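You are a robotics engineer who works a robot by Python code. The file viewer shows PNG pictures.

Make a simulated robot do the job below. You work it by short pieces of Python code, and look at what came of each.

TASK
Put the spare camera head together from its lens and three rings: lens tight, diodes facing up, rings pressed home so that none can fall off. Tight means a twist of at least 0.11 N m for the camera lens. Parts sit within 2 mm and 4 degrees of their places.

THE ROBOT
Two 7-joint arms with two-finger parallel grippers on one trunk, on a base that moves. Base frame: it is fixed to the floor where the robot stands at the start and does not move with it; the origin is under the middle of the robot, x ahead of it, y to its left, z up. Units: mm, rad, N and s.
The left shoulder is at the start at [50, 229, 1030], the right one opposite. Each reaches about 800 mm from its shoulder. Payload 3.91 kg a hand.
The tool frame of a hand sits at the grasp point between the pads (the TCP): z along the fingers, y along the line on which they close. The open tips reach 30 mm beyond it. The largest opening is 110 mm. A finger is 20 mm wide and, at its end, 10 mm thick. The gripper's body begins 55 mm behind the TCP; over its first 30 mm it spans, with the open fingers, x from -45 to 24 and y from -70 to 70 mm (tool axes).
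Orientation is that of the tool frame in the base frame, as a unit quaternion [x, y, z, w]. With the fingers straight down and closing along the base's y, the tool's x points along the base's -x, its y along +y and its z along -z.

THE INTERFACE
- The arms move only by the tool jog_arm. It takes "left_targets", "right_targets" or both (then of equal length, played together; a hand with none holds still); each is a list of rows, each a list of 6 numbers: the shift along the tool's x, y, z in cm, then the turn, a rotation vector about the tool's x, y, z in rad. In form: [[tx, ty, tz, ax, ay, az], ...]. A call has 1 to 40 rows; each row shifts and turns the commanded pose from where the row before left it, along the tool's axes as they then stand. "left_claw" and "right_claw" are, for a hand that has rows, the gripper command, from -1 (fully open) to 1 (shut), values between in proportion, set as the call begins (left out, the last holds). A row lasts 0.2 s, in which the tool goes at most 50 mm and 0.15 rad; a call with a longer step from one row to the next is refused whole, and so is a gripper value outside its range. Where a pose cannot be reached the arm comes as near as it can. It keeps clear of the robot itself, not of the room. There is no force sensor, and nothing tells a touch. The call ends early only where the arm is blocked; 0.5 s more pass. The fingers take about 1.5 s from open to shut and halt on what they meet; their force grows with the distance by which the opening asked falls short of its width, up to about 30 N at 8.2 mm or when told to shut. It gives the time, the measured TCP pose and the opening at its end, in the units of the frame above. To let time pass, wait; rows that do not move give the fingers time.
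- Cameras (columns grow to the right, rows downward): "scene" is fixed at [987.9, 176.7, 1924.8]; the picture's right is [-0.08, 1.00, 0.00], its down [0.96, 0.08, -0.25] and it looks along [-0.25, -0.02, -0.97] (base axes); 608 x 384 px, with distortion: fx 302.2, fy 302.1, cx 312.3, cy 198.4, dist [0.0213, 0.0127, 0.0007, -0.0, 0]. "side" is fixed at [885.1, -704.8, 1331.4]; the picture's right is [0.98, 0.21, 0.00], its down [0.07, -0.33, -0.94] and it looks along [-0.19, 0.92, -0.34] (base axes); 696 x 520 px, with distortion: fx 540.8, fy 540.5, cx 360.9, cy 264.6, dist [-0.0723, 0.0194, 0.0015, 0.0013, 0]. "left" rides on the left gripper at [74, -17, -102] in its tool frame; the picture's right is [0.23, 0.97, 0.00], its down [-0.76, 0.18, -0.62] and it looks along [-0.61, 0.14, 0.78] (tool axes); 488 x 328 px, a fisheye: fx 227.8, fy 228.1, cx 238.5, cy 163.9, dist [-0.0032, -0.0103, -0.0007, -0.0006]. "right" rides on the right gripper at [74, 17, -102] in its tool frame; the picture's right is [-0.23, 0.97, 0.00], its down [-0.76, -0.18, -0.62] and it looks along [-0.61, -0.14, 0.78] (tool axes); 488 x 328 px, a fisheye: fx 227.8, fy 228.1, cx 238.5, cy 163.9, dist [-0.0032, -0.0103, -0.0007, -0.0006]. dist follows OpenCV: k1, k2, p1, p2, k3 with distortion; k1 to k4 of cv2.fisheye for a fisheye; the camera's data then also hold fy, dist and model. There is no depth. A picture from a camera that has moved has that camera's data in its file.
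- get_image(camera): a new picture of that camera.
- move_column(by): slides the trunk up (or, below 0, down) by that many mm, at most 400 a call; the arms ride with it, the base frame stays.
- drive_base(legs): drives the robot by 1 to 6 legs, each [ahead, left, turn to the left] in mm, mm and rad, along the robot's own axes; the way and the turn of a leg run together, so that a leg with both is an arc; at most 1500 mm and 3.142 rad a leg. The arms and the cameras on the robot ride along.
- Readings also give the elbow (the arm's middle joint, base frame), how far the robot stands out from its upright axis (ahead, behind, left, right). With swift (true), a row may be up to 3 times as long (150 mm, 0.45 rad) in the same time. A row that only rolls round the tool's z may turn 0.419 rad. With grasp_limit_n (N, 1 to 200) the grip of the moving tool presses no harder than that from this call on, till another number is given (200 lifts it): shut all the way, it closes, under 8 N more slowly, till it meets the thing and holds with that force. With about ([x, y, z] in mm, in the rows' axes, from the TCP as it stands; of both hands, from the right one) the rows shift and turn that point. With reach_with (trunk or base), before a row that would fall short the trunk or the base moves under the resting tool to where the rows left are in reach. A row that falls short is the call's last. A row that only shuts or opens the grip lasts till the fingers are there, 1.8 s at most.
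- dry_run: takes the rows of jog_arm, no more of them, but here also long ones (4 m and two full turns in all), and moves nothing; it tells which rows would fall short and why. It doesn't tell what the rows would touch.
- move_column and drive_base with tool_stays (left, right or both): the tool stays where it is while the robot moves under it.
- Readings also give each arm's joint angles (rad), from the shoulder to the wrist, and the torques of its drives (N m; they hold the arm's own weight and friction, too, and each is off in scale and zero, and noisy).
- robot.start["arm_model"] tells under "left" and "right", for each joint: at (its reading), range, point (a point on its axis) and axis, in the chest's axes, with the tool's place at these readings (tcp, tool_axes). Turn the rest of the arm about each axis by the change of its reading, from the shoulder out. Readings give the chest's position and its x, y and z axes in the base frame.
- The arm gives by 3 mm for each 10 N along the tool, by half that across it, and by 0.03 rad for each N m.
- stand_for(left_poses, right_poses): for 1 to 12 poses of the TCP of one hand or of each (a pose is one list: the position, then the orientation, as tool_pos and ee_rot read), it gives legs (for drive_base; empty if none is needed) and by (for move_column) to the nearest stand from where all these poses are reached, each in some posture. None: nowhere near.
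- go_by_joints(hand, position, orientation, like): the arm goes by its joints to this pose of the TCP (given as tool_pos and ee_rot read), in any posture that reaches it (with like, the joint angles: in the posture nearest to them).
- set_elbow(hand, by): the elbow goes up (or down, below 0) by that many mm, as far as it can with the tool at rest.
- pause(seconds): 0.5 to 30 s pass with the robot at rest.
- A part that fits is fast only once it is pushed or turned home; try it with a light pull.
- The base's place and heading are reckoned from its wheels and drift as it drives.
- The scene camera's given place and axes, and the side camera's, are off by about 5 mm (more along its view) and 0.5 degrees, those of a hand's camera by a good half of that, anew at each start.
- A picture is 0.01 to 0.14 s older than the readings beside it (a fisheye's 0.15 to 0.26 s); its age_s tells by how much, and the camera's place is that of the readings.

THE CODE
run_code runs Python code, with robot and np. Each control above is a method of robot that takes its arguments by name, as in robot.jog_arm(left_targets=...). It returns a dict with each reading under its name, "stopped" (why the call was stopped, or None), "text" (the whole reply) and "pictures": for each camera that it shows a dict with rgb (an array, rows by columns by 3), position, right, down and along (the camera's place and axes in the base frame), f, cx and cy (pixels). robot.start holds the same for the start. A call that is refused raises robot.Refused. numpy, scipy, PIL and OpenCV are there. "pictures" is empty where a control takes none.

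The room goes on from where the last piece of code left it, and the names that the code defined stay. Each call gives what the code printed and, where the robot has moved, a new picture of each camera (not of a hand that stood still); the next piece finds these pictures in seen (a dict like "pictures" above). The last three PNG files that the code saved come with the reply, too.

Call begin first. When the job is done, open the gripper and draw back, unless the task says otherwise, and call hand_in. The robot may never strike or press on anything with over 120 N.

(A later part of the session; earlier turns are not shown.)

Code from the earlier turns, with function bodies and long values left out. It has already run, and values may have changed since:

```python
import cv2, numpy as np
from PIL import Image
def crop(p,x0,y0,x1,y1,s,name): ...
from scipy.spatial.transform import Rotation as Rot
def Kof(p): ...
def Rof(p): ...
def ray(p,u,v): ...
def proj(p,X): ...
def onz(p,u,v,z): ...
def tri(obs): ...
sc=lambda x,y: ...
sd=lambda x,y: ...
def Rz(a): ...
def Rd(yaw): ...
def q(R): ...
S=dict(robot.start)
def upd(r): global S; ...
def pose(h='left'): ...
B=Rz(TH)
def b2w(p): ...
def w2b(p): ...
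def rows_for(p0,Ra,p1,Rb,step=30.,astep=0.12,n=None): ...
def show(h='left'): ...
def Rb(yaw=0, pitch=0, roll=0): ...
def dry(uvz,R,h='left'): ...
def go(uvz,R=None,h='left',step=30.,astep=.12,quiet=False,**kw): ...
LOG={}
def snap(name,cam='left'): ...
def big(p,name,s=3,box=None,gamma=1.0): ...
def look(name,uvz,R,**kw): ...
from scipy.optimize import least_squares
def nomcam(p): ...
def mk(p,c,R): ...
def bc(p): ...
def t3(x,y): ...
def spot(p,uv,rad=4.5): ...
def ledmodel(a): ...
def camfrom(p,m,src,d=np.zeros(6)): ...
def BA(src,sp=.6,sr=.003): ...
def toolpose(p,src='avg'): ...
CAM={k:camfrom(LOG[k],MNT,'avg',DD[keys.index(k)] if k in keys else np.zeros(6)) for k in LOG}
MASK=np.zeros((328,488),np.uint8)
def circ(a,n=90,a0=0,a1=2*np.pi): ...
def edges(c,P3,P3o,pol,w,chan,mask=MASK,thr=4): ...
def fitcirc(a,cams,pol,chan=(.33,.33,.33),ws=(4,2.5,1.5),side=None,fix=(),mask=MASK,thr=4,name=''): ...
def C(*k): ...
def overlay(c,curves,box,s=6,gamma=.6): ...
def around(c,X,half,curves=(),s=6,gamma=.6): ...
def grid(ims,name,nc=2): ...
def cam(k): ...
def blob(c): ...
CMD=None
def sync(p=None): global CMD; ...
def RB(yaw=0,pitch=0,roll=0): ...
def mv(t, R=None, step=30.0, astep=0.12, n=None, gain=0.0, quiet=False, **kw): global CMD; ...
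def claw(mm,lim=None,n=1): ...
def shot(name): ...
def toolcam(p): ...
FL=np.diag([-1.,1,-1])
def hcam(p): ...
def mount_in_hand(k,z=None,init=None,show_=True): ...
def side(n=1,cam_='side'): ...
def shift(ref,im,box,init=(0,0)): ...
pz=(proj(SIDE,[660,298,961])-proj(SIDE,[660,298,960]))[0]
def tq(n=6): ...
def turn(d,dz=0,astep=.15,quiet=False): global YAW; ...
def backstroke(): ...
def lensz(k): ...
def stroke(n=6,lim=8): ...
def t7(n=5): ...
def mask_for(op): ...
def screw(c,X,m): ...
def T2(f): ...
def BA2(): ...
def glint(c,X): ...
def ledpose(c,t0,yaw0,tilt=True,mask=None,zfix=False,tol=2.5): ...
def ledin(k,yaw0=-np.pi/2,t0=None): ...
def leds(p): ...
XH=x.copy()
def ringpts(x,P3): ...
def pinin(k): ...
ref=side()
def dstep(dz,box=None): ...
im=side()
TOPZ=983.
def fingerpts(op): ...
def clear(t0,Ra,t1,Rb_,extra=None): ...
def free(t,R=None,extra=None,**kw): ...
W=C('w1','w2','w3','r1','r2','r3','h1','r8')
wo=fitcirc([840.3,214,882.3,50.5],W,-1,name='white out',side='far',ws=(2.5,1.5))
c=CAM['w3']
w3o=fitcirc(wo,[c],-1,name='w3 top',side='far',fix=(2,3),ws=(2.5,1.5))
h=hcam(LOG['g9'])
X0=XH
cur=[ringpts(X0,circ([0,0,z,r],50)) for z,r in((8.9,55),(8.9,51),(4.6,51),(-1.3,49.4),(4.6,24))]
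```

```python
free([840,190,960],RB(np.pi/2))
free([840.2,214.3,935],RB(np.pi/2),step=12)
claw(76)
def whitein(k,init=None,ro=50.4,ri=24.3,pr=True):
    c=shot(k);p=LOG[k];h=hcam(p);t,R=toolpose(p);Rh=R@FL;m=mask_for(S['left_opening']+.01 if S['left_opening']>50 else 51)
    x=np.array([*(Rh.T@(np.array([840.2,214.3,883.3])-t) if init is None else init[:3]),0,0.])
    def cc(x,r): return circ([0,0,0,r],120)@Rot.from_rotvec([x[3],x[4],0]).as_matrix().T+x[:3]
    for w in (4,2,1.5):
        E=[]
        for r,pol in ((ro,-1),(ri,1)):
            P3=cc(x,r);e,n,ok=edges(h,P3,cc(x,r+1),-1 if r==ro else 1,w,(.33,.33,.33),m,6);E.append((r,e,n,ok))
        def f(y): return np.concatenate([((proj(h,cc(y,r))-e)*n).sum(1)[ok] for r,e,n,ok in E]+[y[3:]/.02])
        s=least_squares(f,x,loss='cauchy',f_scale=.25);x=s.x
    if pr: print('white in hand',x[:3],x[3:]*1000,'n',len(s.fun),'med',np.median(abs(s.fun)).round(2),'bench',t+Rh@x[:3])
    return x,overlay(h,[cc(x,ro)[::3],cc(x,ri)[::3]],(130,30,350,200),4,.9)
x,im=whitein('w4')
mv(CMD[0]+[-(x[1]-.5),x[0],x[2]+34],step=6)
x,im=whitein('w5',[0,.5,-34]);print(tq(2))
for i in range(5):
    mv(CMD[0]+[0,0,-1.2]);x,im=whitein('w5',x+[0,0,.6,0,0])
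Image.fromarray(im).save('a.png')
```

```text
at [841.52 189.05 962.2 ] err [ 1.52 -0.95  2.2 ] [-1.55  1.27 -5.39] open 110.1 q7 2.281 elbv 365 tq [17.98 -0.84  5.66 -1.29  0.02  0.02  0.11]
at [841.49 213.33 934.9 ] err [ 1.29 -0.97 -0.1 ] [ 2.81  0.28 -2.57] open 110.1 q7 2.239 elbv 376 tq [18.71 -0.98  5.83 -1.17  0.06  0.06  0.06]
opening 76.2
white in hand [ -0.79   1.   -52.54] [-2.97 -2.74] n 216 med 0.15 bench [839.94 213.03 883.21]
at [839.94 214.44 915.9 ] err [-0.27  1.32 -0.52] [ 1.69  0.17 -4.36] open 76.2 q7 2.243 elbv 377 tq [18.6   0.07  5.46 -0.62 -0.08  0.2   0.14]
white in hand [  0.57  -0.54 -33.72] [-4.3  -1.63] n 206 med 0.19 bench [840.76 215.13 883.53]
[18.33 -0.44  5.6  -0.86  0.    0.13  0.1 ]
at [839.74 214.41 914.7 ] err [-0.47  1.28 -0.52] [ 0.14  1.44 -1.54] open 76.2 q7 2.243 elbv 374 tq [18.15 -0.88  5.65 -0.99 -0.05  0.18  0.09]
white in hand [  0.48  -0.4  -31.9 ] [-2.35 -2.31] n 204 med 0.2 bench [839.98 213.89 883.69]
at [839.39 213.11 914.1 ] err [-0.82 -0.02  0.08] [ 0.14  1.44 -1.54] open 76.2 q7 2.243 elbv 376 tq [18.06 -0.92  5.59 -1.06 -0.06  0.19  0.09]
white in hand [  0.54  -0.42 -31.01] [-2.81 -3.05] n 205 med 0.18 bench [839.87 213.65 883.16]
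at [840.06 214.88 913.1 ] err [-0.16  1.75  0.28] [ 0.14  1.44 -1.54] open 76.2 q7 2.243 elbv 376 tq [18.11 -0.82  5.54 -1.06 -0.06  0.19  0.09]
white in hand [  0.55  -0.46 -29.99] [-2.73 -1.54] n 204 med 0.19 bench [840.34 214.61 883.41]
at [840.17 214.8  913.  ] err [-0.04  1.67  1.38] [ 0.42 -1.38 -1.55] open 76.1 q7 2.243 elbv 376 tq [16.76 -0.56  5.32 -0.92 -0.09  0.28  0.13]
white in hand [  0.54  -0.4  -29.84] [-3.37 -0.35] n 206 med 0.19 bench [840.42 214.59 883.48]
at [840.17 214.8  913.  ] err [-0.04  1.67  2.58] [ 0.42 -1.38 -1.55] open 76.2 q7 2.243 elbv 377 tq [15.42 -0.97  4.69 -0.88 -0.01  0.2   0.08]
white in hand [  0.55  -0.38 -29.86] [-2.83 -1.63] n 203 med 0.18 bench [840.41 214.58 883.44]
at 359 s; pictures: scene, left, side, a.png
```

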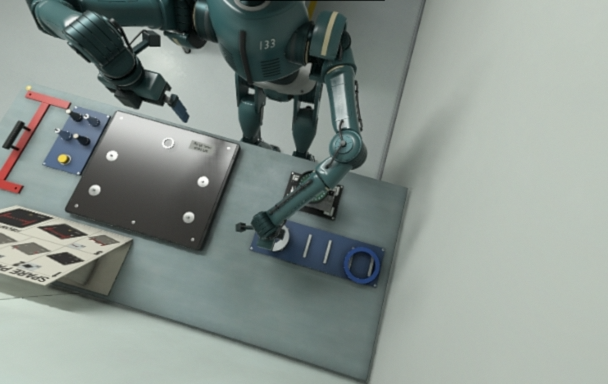

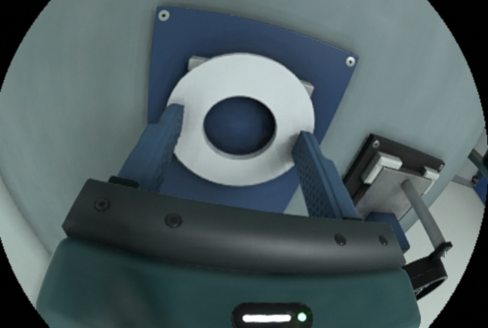

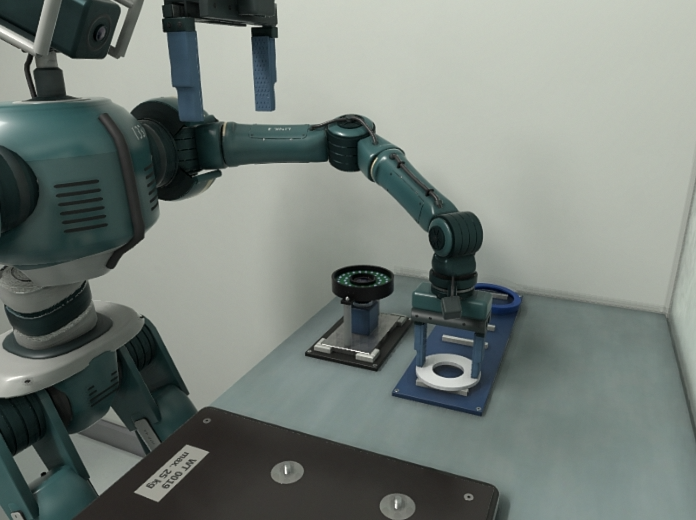

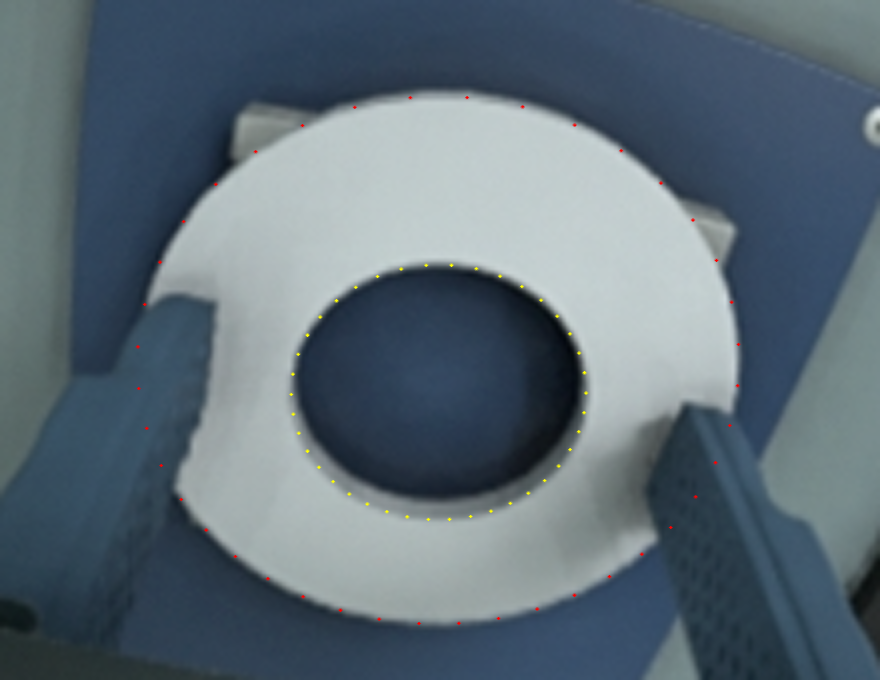

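```python
mv(CMD[0]+[0.9,0.5,5.5])
claw(110)
x,im=whitein('w6',[0,.5,-33])
mv(CMD[0]+[-(x[1]-.5),x[0],x[2]+27.3],step=3)
x,im=whitein('w6',[0,.5,-27])
if abs(x[2]+26.9)>.35:
    mv(CMD[0]+[0,0,x[2]+26.9]);x,im=whitein('w6',[0,.5,-27])
print(x)
```

```text
at [841.06 213.96 915.  ] err [-0.05  0.33 -0.92] [ 0.14  1.44 -1.54] open 76.2 q7 2.239 elbv 375 tq [18.5  -0.34  5.58 -0.94  0.    0.08  0.1 ]
opening 109.7
white in hand [  0.37   1.19 -33.05] [-4.22 -6.65] n 237 med 0.17 bench [840.12 214.41 883.16]
at [841.08 214.37 910.  ] err [ 0.65  0.38 -0.17] [ 0.42 -1.38 -1.55] open 109.7 q7 2.236 elbv 376 tq [17.99 -0.17  5.8  -0.97  0.02  0.07  0.05]
white in hand [ -0.12   0.43 -27.24] [-3.99 -4.59] n 236 med 0.18 bench [840.61 213.34 883.34]
[ -0.12   0.43 -27.24  -0.    -0.  ]
at 362 s; pictures: scene, left, side
```

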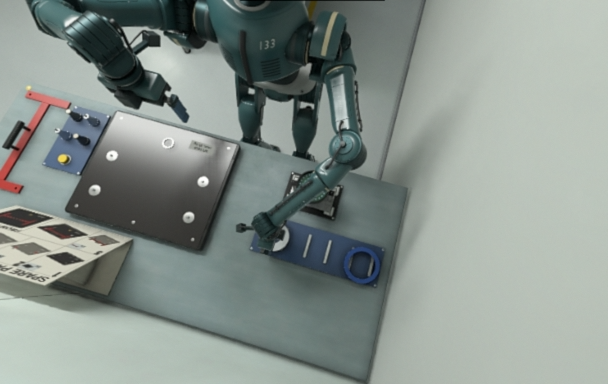

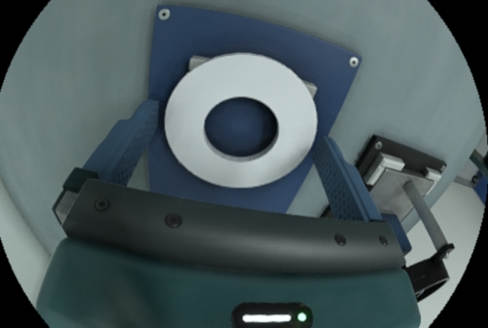

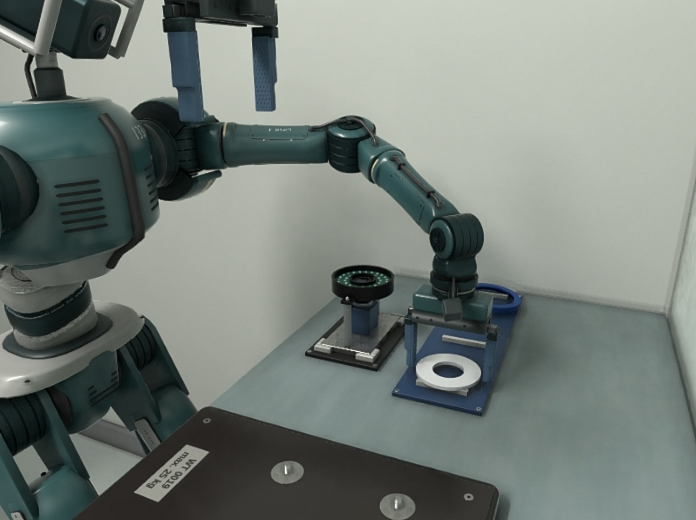

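```python
claw(0,lim=15)
x,im=whitein('w7',x)
mv(CMD[0]+[0,0,5],step=2.5)
x,im=whitein('w7',x)
upd(robot.pause(seconds=4))
x,im=whitein('w7',x);Image.fromarray(im).save('a.png')
```

```text
opening 99.6
white in hand [  0.07   0.31 -27.05] [-3.51 -1.83] n 212 med 0.17 bench [840.71 213.42 883.52]
at [839.9  214.64 915.1 ] err [-0.52  0.65 -0.07] [ 0.14  1.44 -1.54] open 99.5 q7 2.239 elbv 376 tq [18.98 -0.18  5.83 -0.93  0.04  0.05  0.07]
white in hand [  0.07   0.3  -27.06] [-3.19 -1.52] n 210 med 0.18 bench [839.96 214.87 888.26]
white in hand [  0.06   0.3  -27.06] [-3.09 -1.64] n 212 med 0.19 bench [839.92 214.86 888.21]
at 369 s; pictures: scene, left, side, a.png
```

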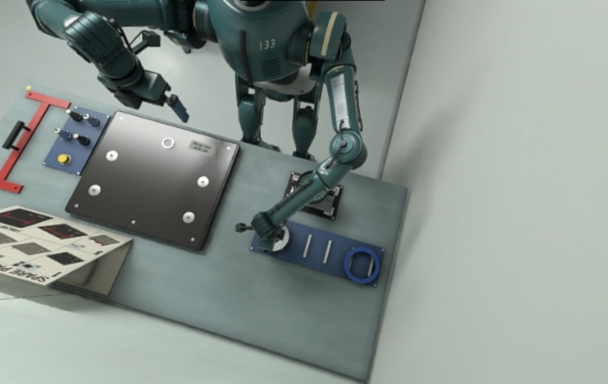

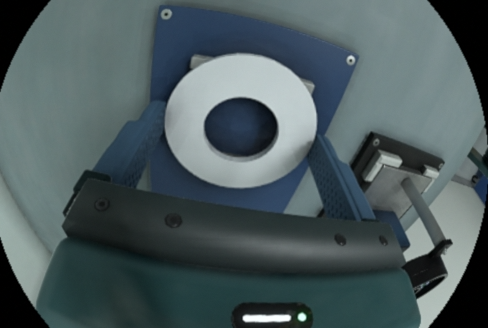

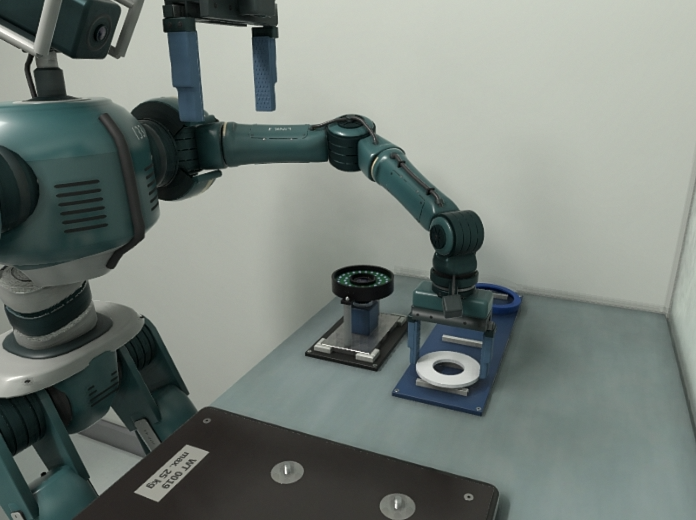

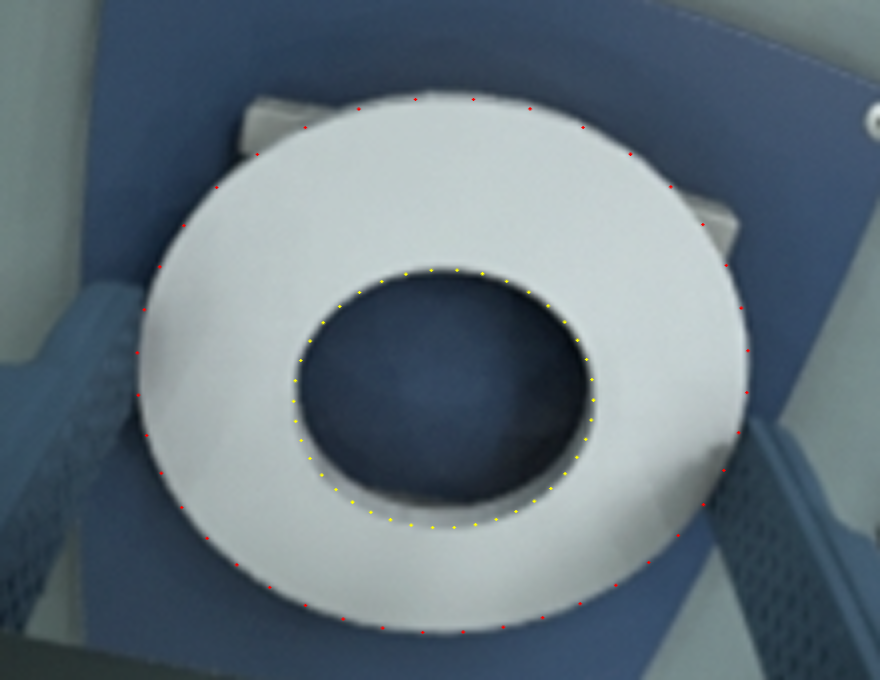

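```python
XW=x.copy()
DISC=np.array([[51*np.cos(a),51*np.sin(a),34] for a in np.arange(12)*np.pi/6])
mv([840,214,1050],step=15,gain=.3)
free([659.9,297.9,1050],RB(np.pi/2),extra=DISC,step=15)
mv([659.9,297.9,1024],step=6,gain=.3)
x,im=whitein('w8',XW)
HC=np.array([659.6,298.0,973.7])
def earin(k,cover):
    # pose of the light ring in the hand's frame from what shows of it: ear edges, outer wall, pin
    p=LOG[k];h=hcam(p);t,R=toolpose(p);Rh=R@FL;x0=Rh.T@(HC-t);Rr=Rh.T@Rz(0.001)
    m=mask_for(S['left_opening']);m|=cover(h)
    def line(a,b,n): return np.linspace(a,b,n)
    F=[(line([-EW,-74,EZ],[-EW,-60,EZ],16),[-1,0,0],1),(line([EW,-74,EZ],[EW,-60,EZ],16),[1,0,0],1),(line([-EW+2,-EL,EZ],[EW-2,-EL,EZ],16),[0,-1,0],1)]
    x=x0.copy()
    for w in (3,1.5):
        E=[]
        for P3,o,pol in F:
            W=P3@Rr.T+x;e,n,ok=edges(h,W,W+Rr@np.array(o),pol,w,(.33,.33,.33),m,3);E.append((P3,e,n,ok))
        def f(y): return np.concatenate([((proj(h,P3@Rr.T+[*y,x[2]])-e)*n).sum(1)[ok] for P3,e,n,ok in E])
        s=least_squares(f,x[:2],loss='cauchy',f_scale=.25);x[:2]=s.x
    print('ring by ear',x,'pred',x0,'n',len(s.fun),'med',np.median(abs(s.fun)).round(2))
    return x,[np.vstack([f_[0] for f_ in F])@Rr.T+x]+[circ([0,0,z,r],60)@Rr.T+x for z,r in((8.9,55),(-15.6,55),(4.6,24))]
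# ear size from the in-hand picture of the light ring
h9=hcam(LOG['g9']);Rr9=Rot.from_rotvec([XH[3],XH[4],0]).as_matrix()@Rz(XH[5]);EZ=-11.
def ef(y,k=None):
    out=[]
    for P3,o in ((np.linspace([-y[0]+y[2],-73,EZ],[-y[0]+y[2],-60,EZ],16),[-1,0,0]),(np.linspace([y[0]+y[2],-73,EZ],[y[0]+y[2],-60,EZ],16),[1,0,0]),(np.linspace([-6,-y[1],EZ],[6,-y[1],EZ],16),[0,-1,0])):
        W=P3@Rr9.T+XH[:3];e,n,ok=edges(h9,W,W+Rr9@np.array(o),1,3,(0,0,1),None,3);out.append(np.median(((e-proj(h9,W))*n).sum(1)[ok]))
    return np.array(out)
y=np.array([8.,75,0])
for i in range(4):
    r_=ef(y)*.58;y+=[(r_[0]+r_[1])/2,r_[2],(r_[1]-r_[0])/2]
print('ear',y);EW,EL=y[:2];EOFF=y[2]
def wcover(h):
    m=np.zeros((328,488),np.uint8);cv2.fillPoly(m,[np.round(proj(h,circ([0,.3,-30,53.5]))).astype(np.int32)],1);return m
xr,cur=earin('w8',wcover)
Image.fromarray(overlay(hcam(LOG['w8']),cur,(130,0,350,200),6,.6)).save('a.png')
```

```text
at [ 840.74  214.   1050.9 ] err [ 0.74 -0.    0.9 ] [ 0.42 -1.38 -1.55] open 99.5 q7 2.231 elbv 384 tq [17.87 -1.33  5.8  -1.53 -0.02  0.13  0.11]
at [ 659.33  298.03 1050.4 ] err [-0.57  0.13  0.4 ] [ 1.55 -1.27 -2.57] open 99.5 q7 2.482 elbv 523 tq [11.4  -3.75  6.11 -1.03  0.05  0.02  0.08]
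at [ 660.27  298.93 1023.6 ] err [ 0.37  1.03 -0.4 ] [ 0.65  2.05 -1.54] open 99.5 q7 2.489 elbv 520 tq [11.16 -3.    6.11 -0.71 -0.07  0.17  0.08]
white in hand [  0.01   0.34 -27.  ] [-2.72  2.18] n 207 med 0.18 bench [659.8  298.43 997.74]
ear [ 9.   73.64  0.05]
ring by ear [ -0.05   0.39 -51.03] pred [ -0.45   0.49 -51.03] n 48 med 0.08
at 377 s; pictures: scene, left, side, a.png
```

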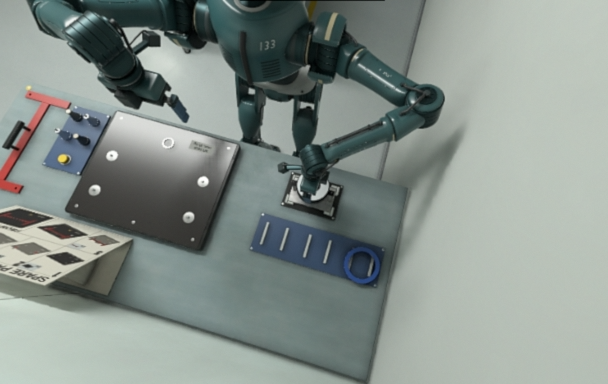

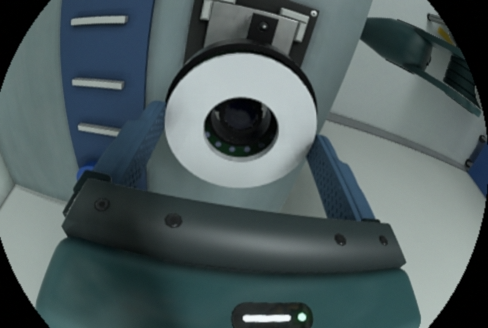

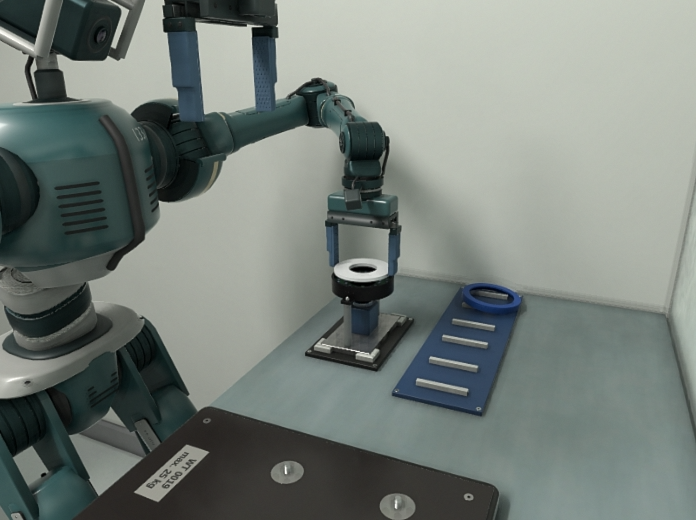

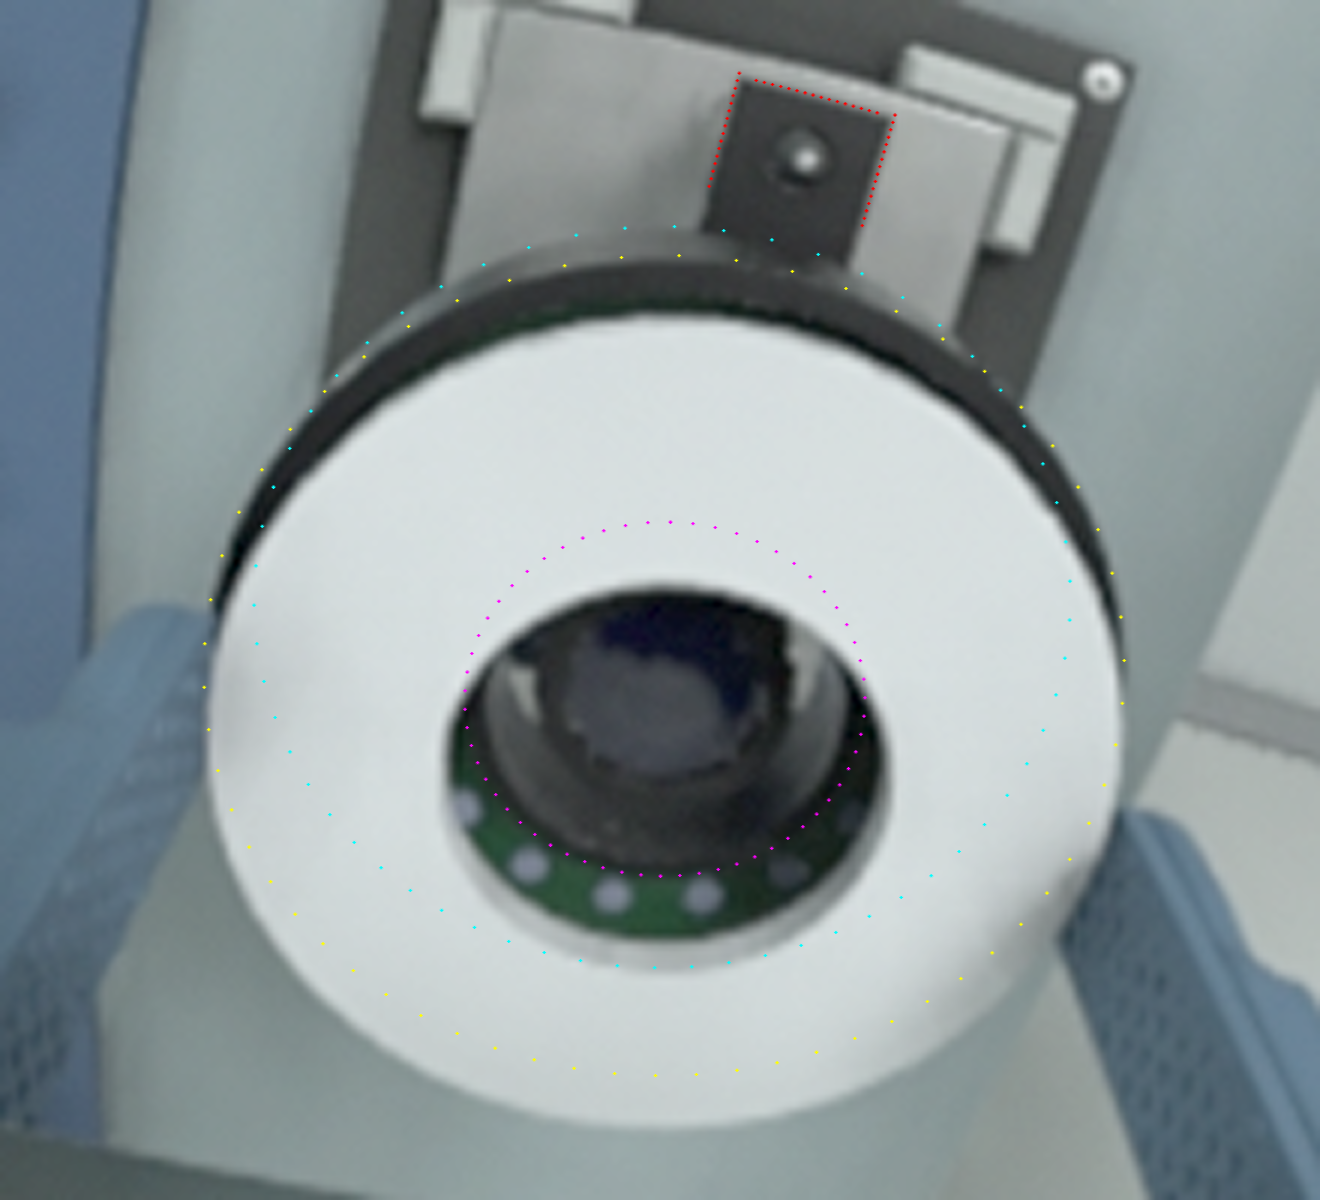

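```python
ref=side();z0=CMD[0][2];HB=(330,198,394,226)
dstep(-7)
x,im=whitein('w9',XW);xr,cur=earin('w9',wcover)
d=xr[:2]-x[:2]
if np.linalg.norm(d)>.3:
    mv(CMD[0]+[-d[1],d[0],-.5]);x,im=whitein('w9',XW);xr,cur=earin('w9',wcover);d=xr[:2]-x[:2]
print('off',d)
if np.linalg.norm(d)<.6:
    for dz in (-2,-1.5,-1.2):
        dstep(dz);x,im=whitein('w9',XW);xr,cur=earin('w9',wcover)
Image.fromarray(overlay(hcam(LOG['w9']),cur,(130,0,350,200),6,.6)).save('a.png')
sd_=snap('s2','side');big(sd_,'b.png',10,(315,235,415,330),.6)
```

```text
at [ 659.73  297.6  1017.7 ] err [-0.29 -0.61  0.82] [ 0.45  1.44 -1.08] open 99.5 q7 2.494 elbv 520 tq [11.34 -2.76  6.1  -0.5  -0.07  0.17  0.1 ]
   cmd -7.0 hand dz -7.38 dxpx -0.57
white in hand [  0.01   0.33 -26.99] [-2.28  1.78] n 209 med 0.18 bench [659.23 297.06 991.07]
ring by ear [  0.11  -0.38 -44.35] pred [  0.92  -0.07 -44.35] n 48 med 0.09
at [ 660.12  298.19 1018.2 ] err [-0.61 -0.12  1.82] [ 0.45  1.44 -1.08] open 99.5 q7 2.491 elbv 520 tq [11.16 -3.61  6.25 -0.72  0.03  0.16  0.08]
white in hand [ -0.01   0.35 -26.98] [-2.75  1.69] n 209 med 0.17 bench [659.44 298.38 991.37]
ring by ear [ -0.17   0.65 -44.66] pred [ -0.41   0.15 -44.66] n 48 med 0.05
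off [-0.17  0.3 ]
at [ 660.49  297.35 1014.6 ] err [-0.24 -0.96  0.22] [ 0.45  1.44 -1.08] open 99.5 q7 2.492 elbv 522 tq [11.37 -3.48  6.07 -0.51 -0.04  0.15  0.11]
   cmd -9.5 hand dz -10.81 dxpx 0.15
white in hand [  0.     0.35 -26.99] [-1.77  2.82] n 212 med 0.18 bench [659.39 297.22 987.93]
ring by ear [ -0.13   0.66 -41.23] pred [  0.77   0.12 -41.23] n 48 med 0.05
at [ 661.36  297.11 1013.1 ] err [ 0.63 -1.19  0.22] [ 0.45  1.44 -1.08] open 99.5 q7 2.492 elbv 522 tq [11.3  -3.31  6.03 -0.45 -0.08  0.2   0.13]
   cmd -11.0 hand dz -11.63 dxpx 0.14
white in hand [  0.     0.34 -26.99] [-6.21  5.93] n 215 med 0.2 bench [660.16 297.4  986.92]
ring by ear [ -0.12   0.65 -40.21] pred [  0.57   0.88 -40.21] n 48 med 0.07
at [ 659.84  299.05 1014.2 ] err [-0.89  0.74  2.52] [ 0.73 -1.38 -1.08] open 99.5 q7 2.492 elbv 522 tq [11.27 -2.59  5.7  -0.29  0.05  0.11  0.1 ]
   cmd -12.2 hand dz -12.81 dxpx 0.09
white in hand [  0.01   0.35 -26.93] [-4.88  5.04] n 213 med 0.18 bench [659.5  298.36 987.3 ]
ring by ear [ -0.07   0.85 -40.53] pred [ -0.38   0.26 -40.53] n 48 med 0.04
at 382 s; pictures: scene, left, side, a.png, b.png
```

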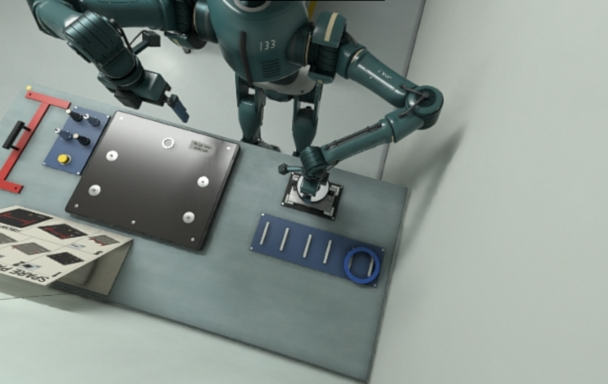

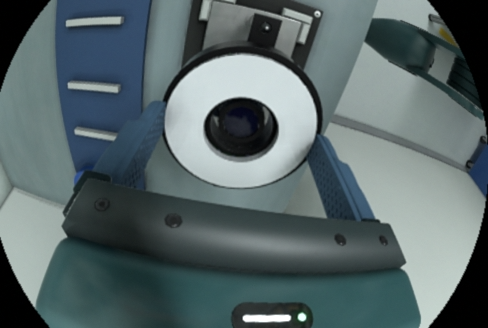

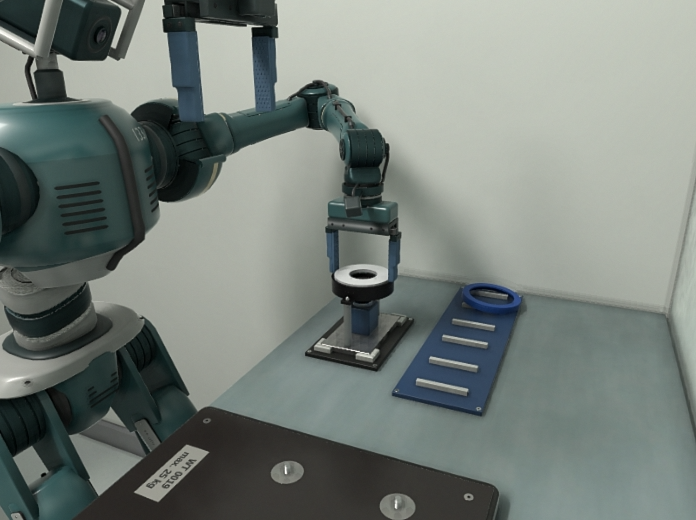

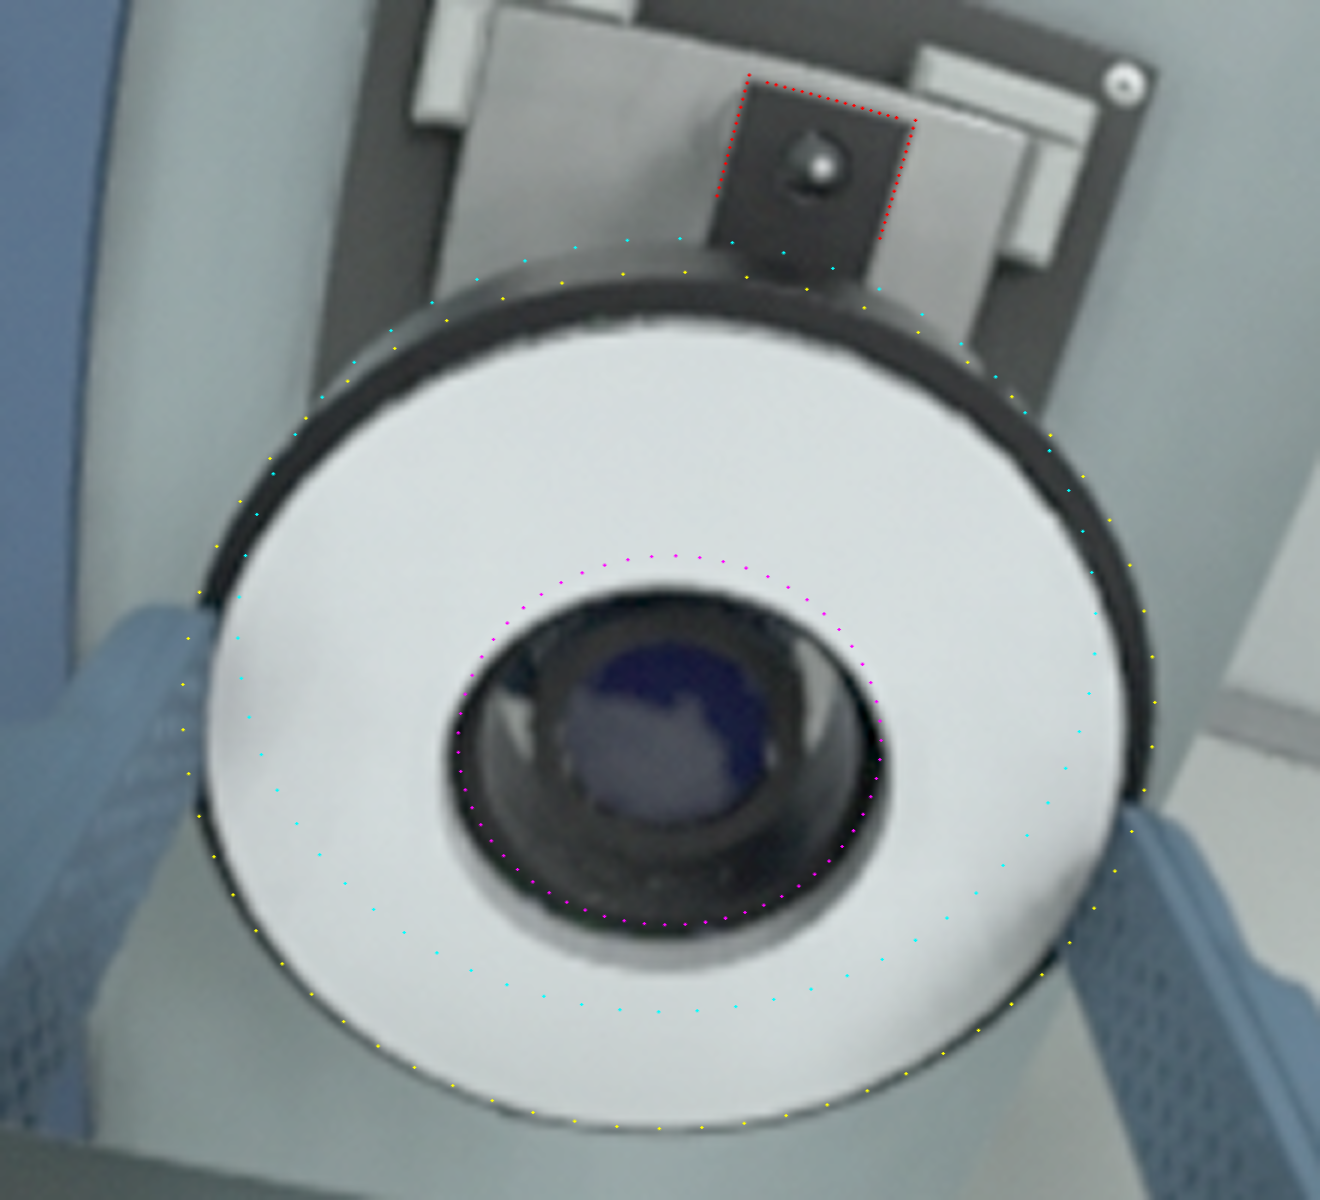

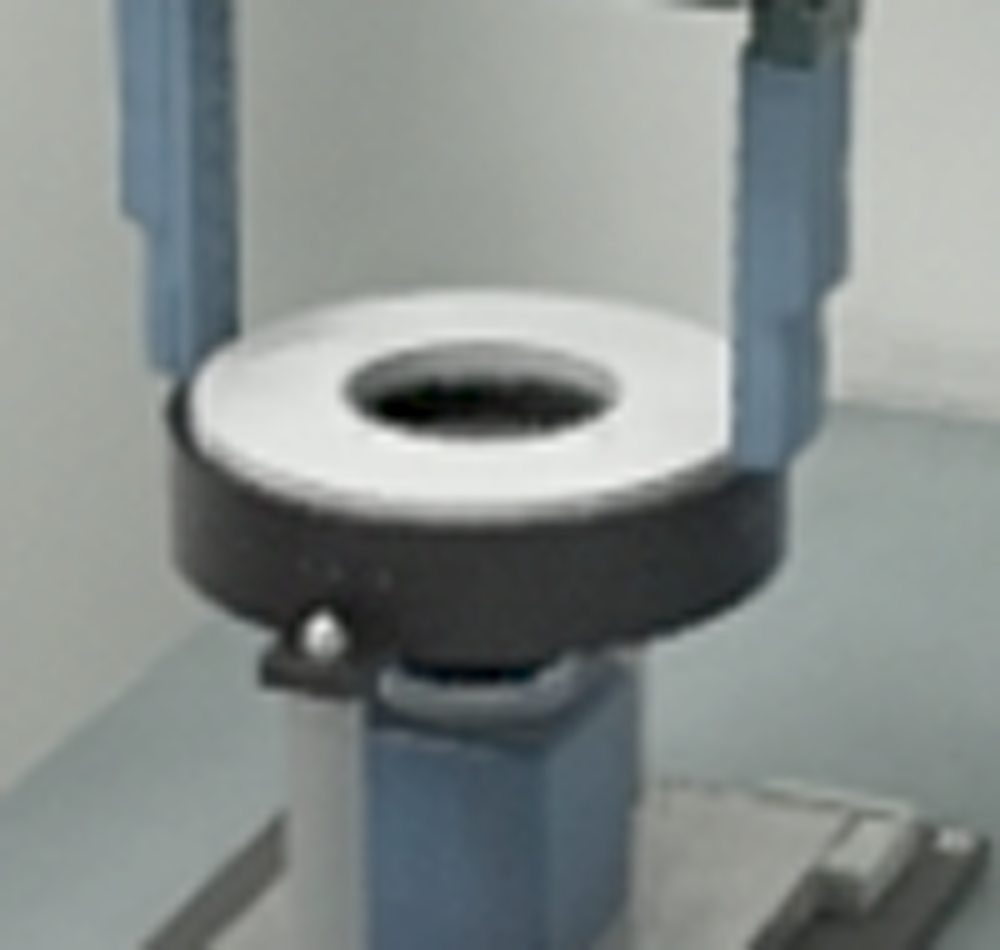

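```python
dstep(-0.8);x,im=whitein('w9',XW)
claw(106)
x,im=whitein('w10',XW+[0,0,-3,0,0])
mv(CMD[0]+[0,0,8],step=4)
x,im=whitein('w11',x+[0,0,-8,0,0]);xr,cur=earin('w11',lambda h:np.zeros((328,488),np.uint8))
Image.fromarray(overlay(hcam(LOG['w11']),[],(130,0,350,200),6,.6)).save('a.png')
sd_=snap('s2','side');big(sd_,'b.png',10,(315,235,415,330),.6)
```

```text
at [ 659.84  299.05 1014.2 ] err [-0.89  0.74  3.32] [ 0.73 -1.38 -1.08] open 99.5 q7 2.492 elbv 522 tq [ 9.06 -3.54  4.81 -0.43  0.    0.24  0.07]
   cmd -13.0 hand dz -12.81 dxpx 0.09
white in hand [  0.02   0.35 -26.95] [-4.66  4.79] n 213 med 0.18 bench [659.52 298.33 987.29]
opening 107.2
white in hand [ -0.05   1.35 -33.16] [-3.78 -5.29] n 242 med 0.16 bench [659.82 297.6  980.12]
at [ 661.35  297.62 1019.  ] err [ 0.63 -0.68  0.12] [ 0.73 -1.38  8.91] open 105.8 q7 2.498 elbv 519 tq [11.8  -3.02  6.15 -0.21 -0.05  0.12  0.15]
white in hand [ -0.01   0.83 -39.37] [-0.92 -2.8 ] n 241 med 0.12 bench [659.68 297.65 980.12]
ring by ear [  0.06   1.24 -45.79] pred [  0.34   0.92 -45.79] n 48 med 0.07
at 386 s; pictures: scene, left, side, a.png, b.png
```

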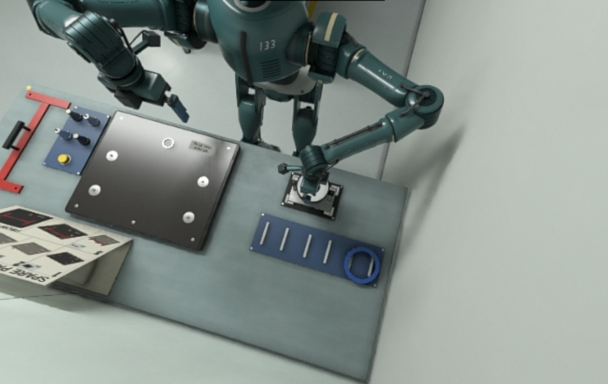

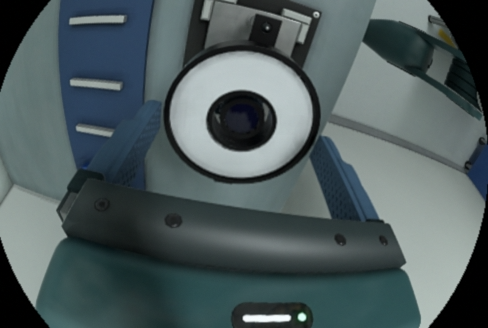

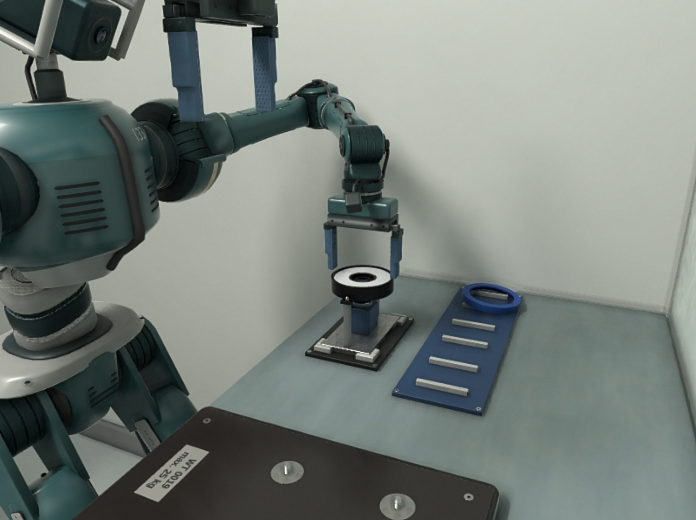

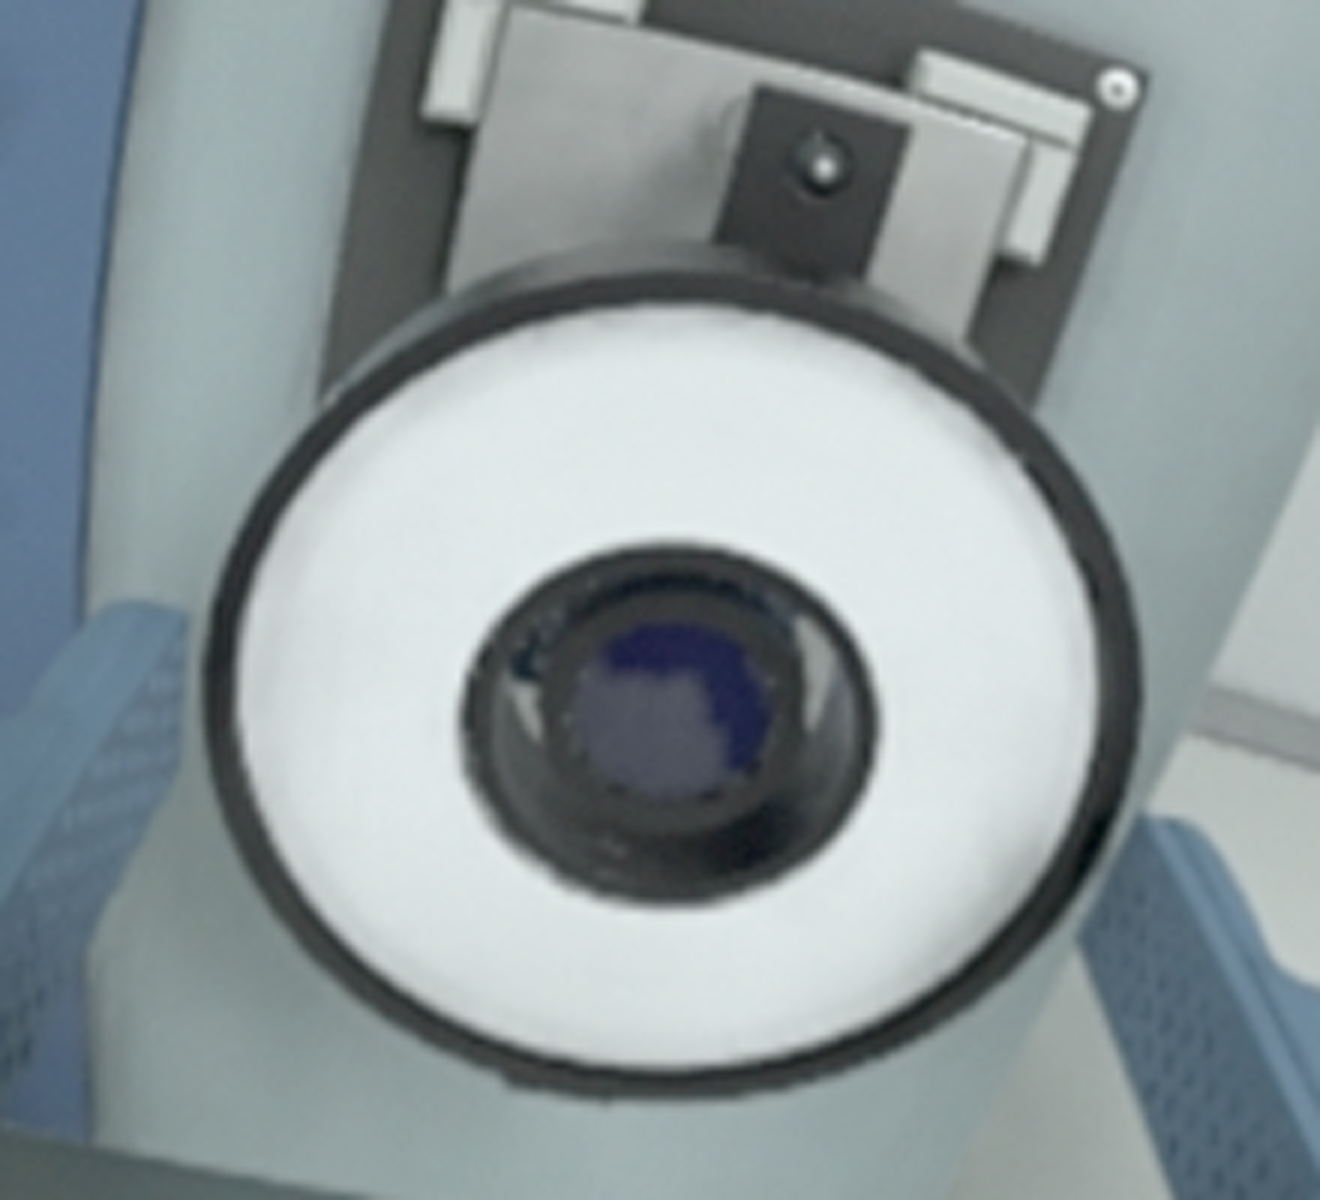

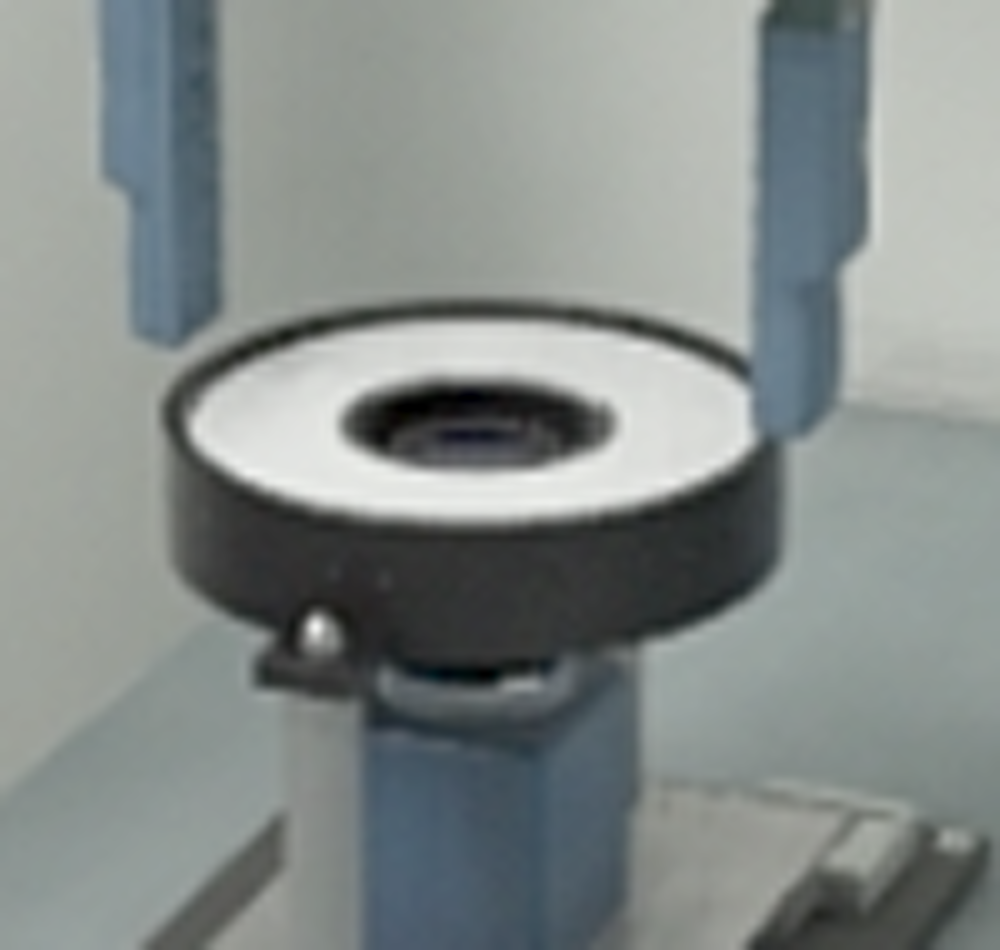

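```python
claw(66,lim=200)
x,im=whitein('w12',x)
mv(CMD[0]+[-(x[1]-.35),x[0],x[2]+31.5],step=3)
for dz in (-2,-2,-2,-2,-1.5):
    mv(CMD[0]+[0,0,dz]);x,im=whitein('w12',[0,.35,-29.9])
mv(CMD[0]+[0,0,20],step=7)
claw(110)
x,im=whitein('w13',[0,.35,-42])
free([660,298,1055]);free([760,380,1055],RB(0.8));free([830,500,1010],RB(0.3))
free([835,520,965],RB(0));shot('b1')
free([846,515,960],RB(np.pi/2));shot('b2')
big(LOG['b1'],'a.png');big(LOG['b2'],'b.png')
```

```text
opening 65.8
white in hand [  0.     0.84 -39.48] [-0.78 -3.42] n 209 med 0.13 bench [659.61 297.69 980.01]
at [ 659.22  297.6  1010.4 ] err [-1.03 -0.71 -0.5 ] [0.45 1.43 6.09] open 65.8 q7 2.505 elbv 525 tq [11.43 -2.48  5.97 -0.22 -0.05  0.16  0.12]
at [ 659.12  297.07 1008.9 ] err [-1.12 -1.24  0.  ] [ 0.74 -1.38  7.36] open 65.7 q7 2.506 elbv 525 tq [10.48 -3.25  5.86 -0.64 -0.02  0.22  0.07]
white in hand [  0.38   0.01 -30.32] [-1.44 -4.08] n 208 med 0.18 bench [659.31 296.85 979.76]
at [ 659.1   297.17 1008.9 ] err [-1.14 -1.14  2.  ] [ 0.73 -1.38  4.55] open 65.5 q7 2.505 elbv 525 tq [ 8.43 -2.28  4.07 -0.33 -0.24  0.    0.  ]
white in hand [  0.37   0.01 -30.31] [-1.86 -5.67] n 208 med 0.18 bench [659.31 296.87 979.75]
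at [ 659.12  297.07 1008.9 ] err [-1.12 -1.24  4.  ] [-0.81 -0.11  6.09] open 65.5 q7 2.503 elbv 525 tq [ 7.49 -2.34  3.06 -0.08 -0.19  0.26  0.06]
white in hand [  0.37   0.02 -30.31] [-1.95 -5.24] n 208 med 0.16 bench [659.29 296.86 979.77]
at [ 659.12  297.07 1008.9 ] err [-1.12 -1.24  6.  ] [2.   0.17 6.09] open 65.5 q7 2.503 elbv 521 tq [ 5.49 -3.8   2.37  0.06 -0.12  0.82  0.1 ]
white in hand [  0.37   0.01 -30.3 ] [-2.2  -3.94] n 208 med 0.18 bench [659.33 296.86 979.79]
at [ 659.12  297.07 1008.9 ] err [-1.12 -1.24  7.5 ] [2.   0.17 6.09] open 65.5 q7 2.503 elbv 521 tq [ 4.77 -3.8   1.81  0.05 -0.12  0.98  0.08]
white in hand [  0.37   0.02 -30.29] [-1.82 -3.54] n 208 med 0.17 bench [659.32 296.87 979.8 ]
at [ 659.02  297.05 1022.9 ] err [-1.22 -1.26  1.5 ] [ 0.73 -1.38  8.91] open 65.5 q7 2.503 elbv 523 tq [11.85 -2.62  6.21 -0.29  0.03  0.06  0.13]
opening 110.0
white in hand [  0.33  -0.38 -42.34] [-0.91 -4.5 ] n 242 med 0.13 bench [659.19 297.21 980.41]
Traceback (most recent call last):
  File "code61", line 10, in <module>
    free([660,298,1055]);free([760,380,1055],RB(0.8));free([830,500,1010],RB(0.3))
    ~~~~^^^^^^^^^^^^^^^^
  File "code53", line 17, in free
    assert clear(CMD[0],CMD[1],t,R,extra),'path not clear'
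           ~~~~~^^^^^^^^^^^^^^^^^^^^^^^^^
AssertionError: path not clear
at 395 s; pictures: scene, left, side
```

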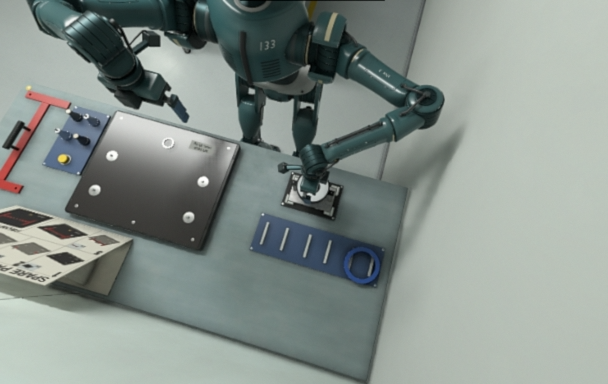

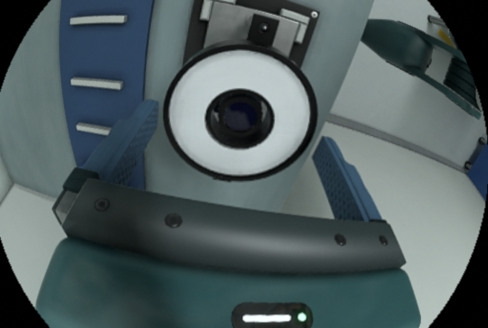

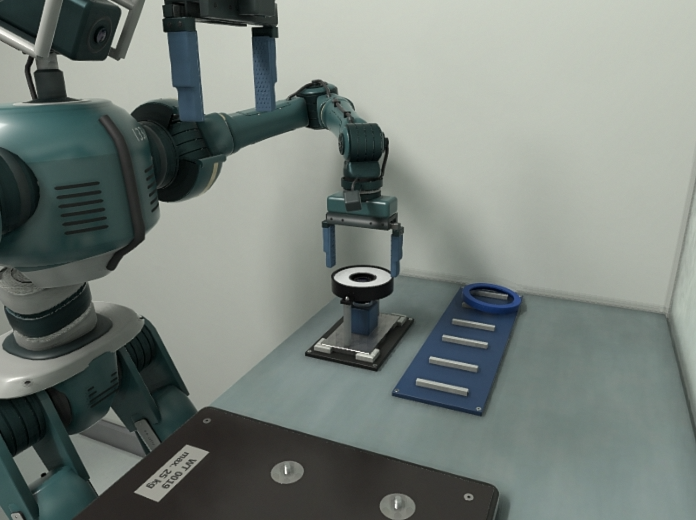

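```python
mv([660,298,1055],step=15,gain=.4)
free([760,380,1055],RB(0.8));free([830,500,1010],RB(0.3))
free([835,520,965],RB(0));shot('b1')
free([846,515,960],RB(np.pi/2));shot('b2')
free([846,440,945],RB(np.pi/2,.45));shot('b3')
big(LOG['b1'],'a.png');big(LOG['b2'],'b.png');big(LOG['b3'],'c.png')
```

```text
at [ 658.77  297.3  1055.9 ] err [-1.23 -0.7   0.9 ] [ 2.28 -2.65  8.91] open 110.0 q7 2.489 elbv 524 tq [11.36 -4.01  6.14 -0.88  0.02  0.08  0.14]
at [ 760.67  379.49 1053.8 ] err [ 0.67 -0.51 -1.2 ] [-5.59  6.06 -3.3 ] open 110.0 q7 1.299 elbv 506 tq [13.79 -3.51  6.58 -0.86 -0.08  0.18  0.14]
at [ 829.49  499.55 1010.7 ] err [-0.51 -0.45  0.7 ] [-3.88 -0.99 -5.98] open 110.0 q7 0.297 elbv 482 tq [16.46 -1.84  4.74 -0.65 -0.06  0.17  0.15]
at [835.55 520.98 964.3 ] err [ 0.55  0.98 -0.7 ] [3.58 4.38 3.65] open 110.0 q7 -0.098 elbv 470 tq [17.3  -1.45  4.38 -1.15 -0.06  0.01  0.15]
at [845.38 514.3  959.8 ] err [-0.62 -0.7  -0.2 ] [ 0.28 -2.82  5.87] open 110.0 q7 1.45 elbv 458 tq [17.07 -1.46  4.07 -1.63  0.01  0.17  0.07]
at [846.49 441.37 945.2 ] err [0.49 1.37 0.2 ] [-2.71 -0.85 -0.69] open 110.0 q7 2.028 elbv 432 tq [18.35 -1.04  4.51 -1.44 -0.41 -0.02  0.14]
at 407 s; pictures: scene, left, side, a.png, b.png, c.png
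```

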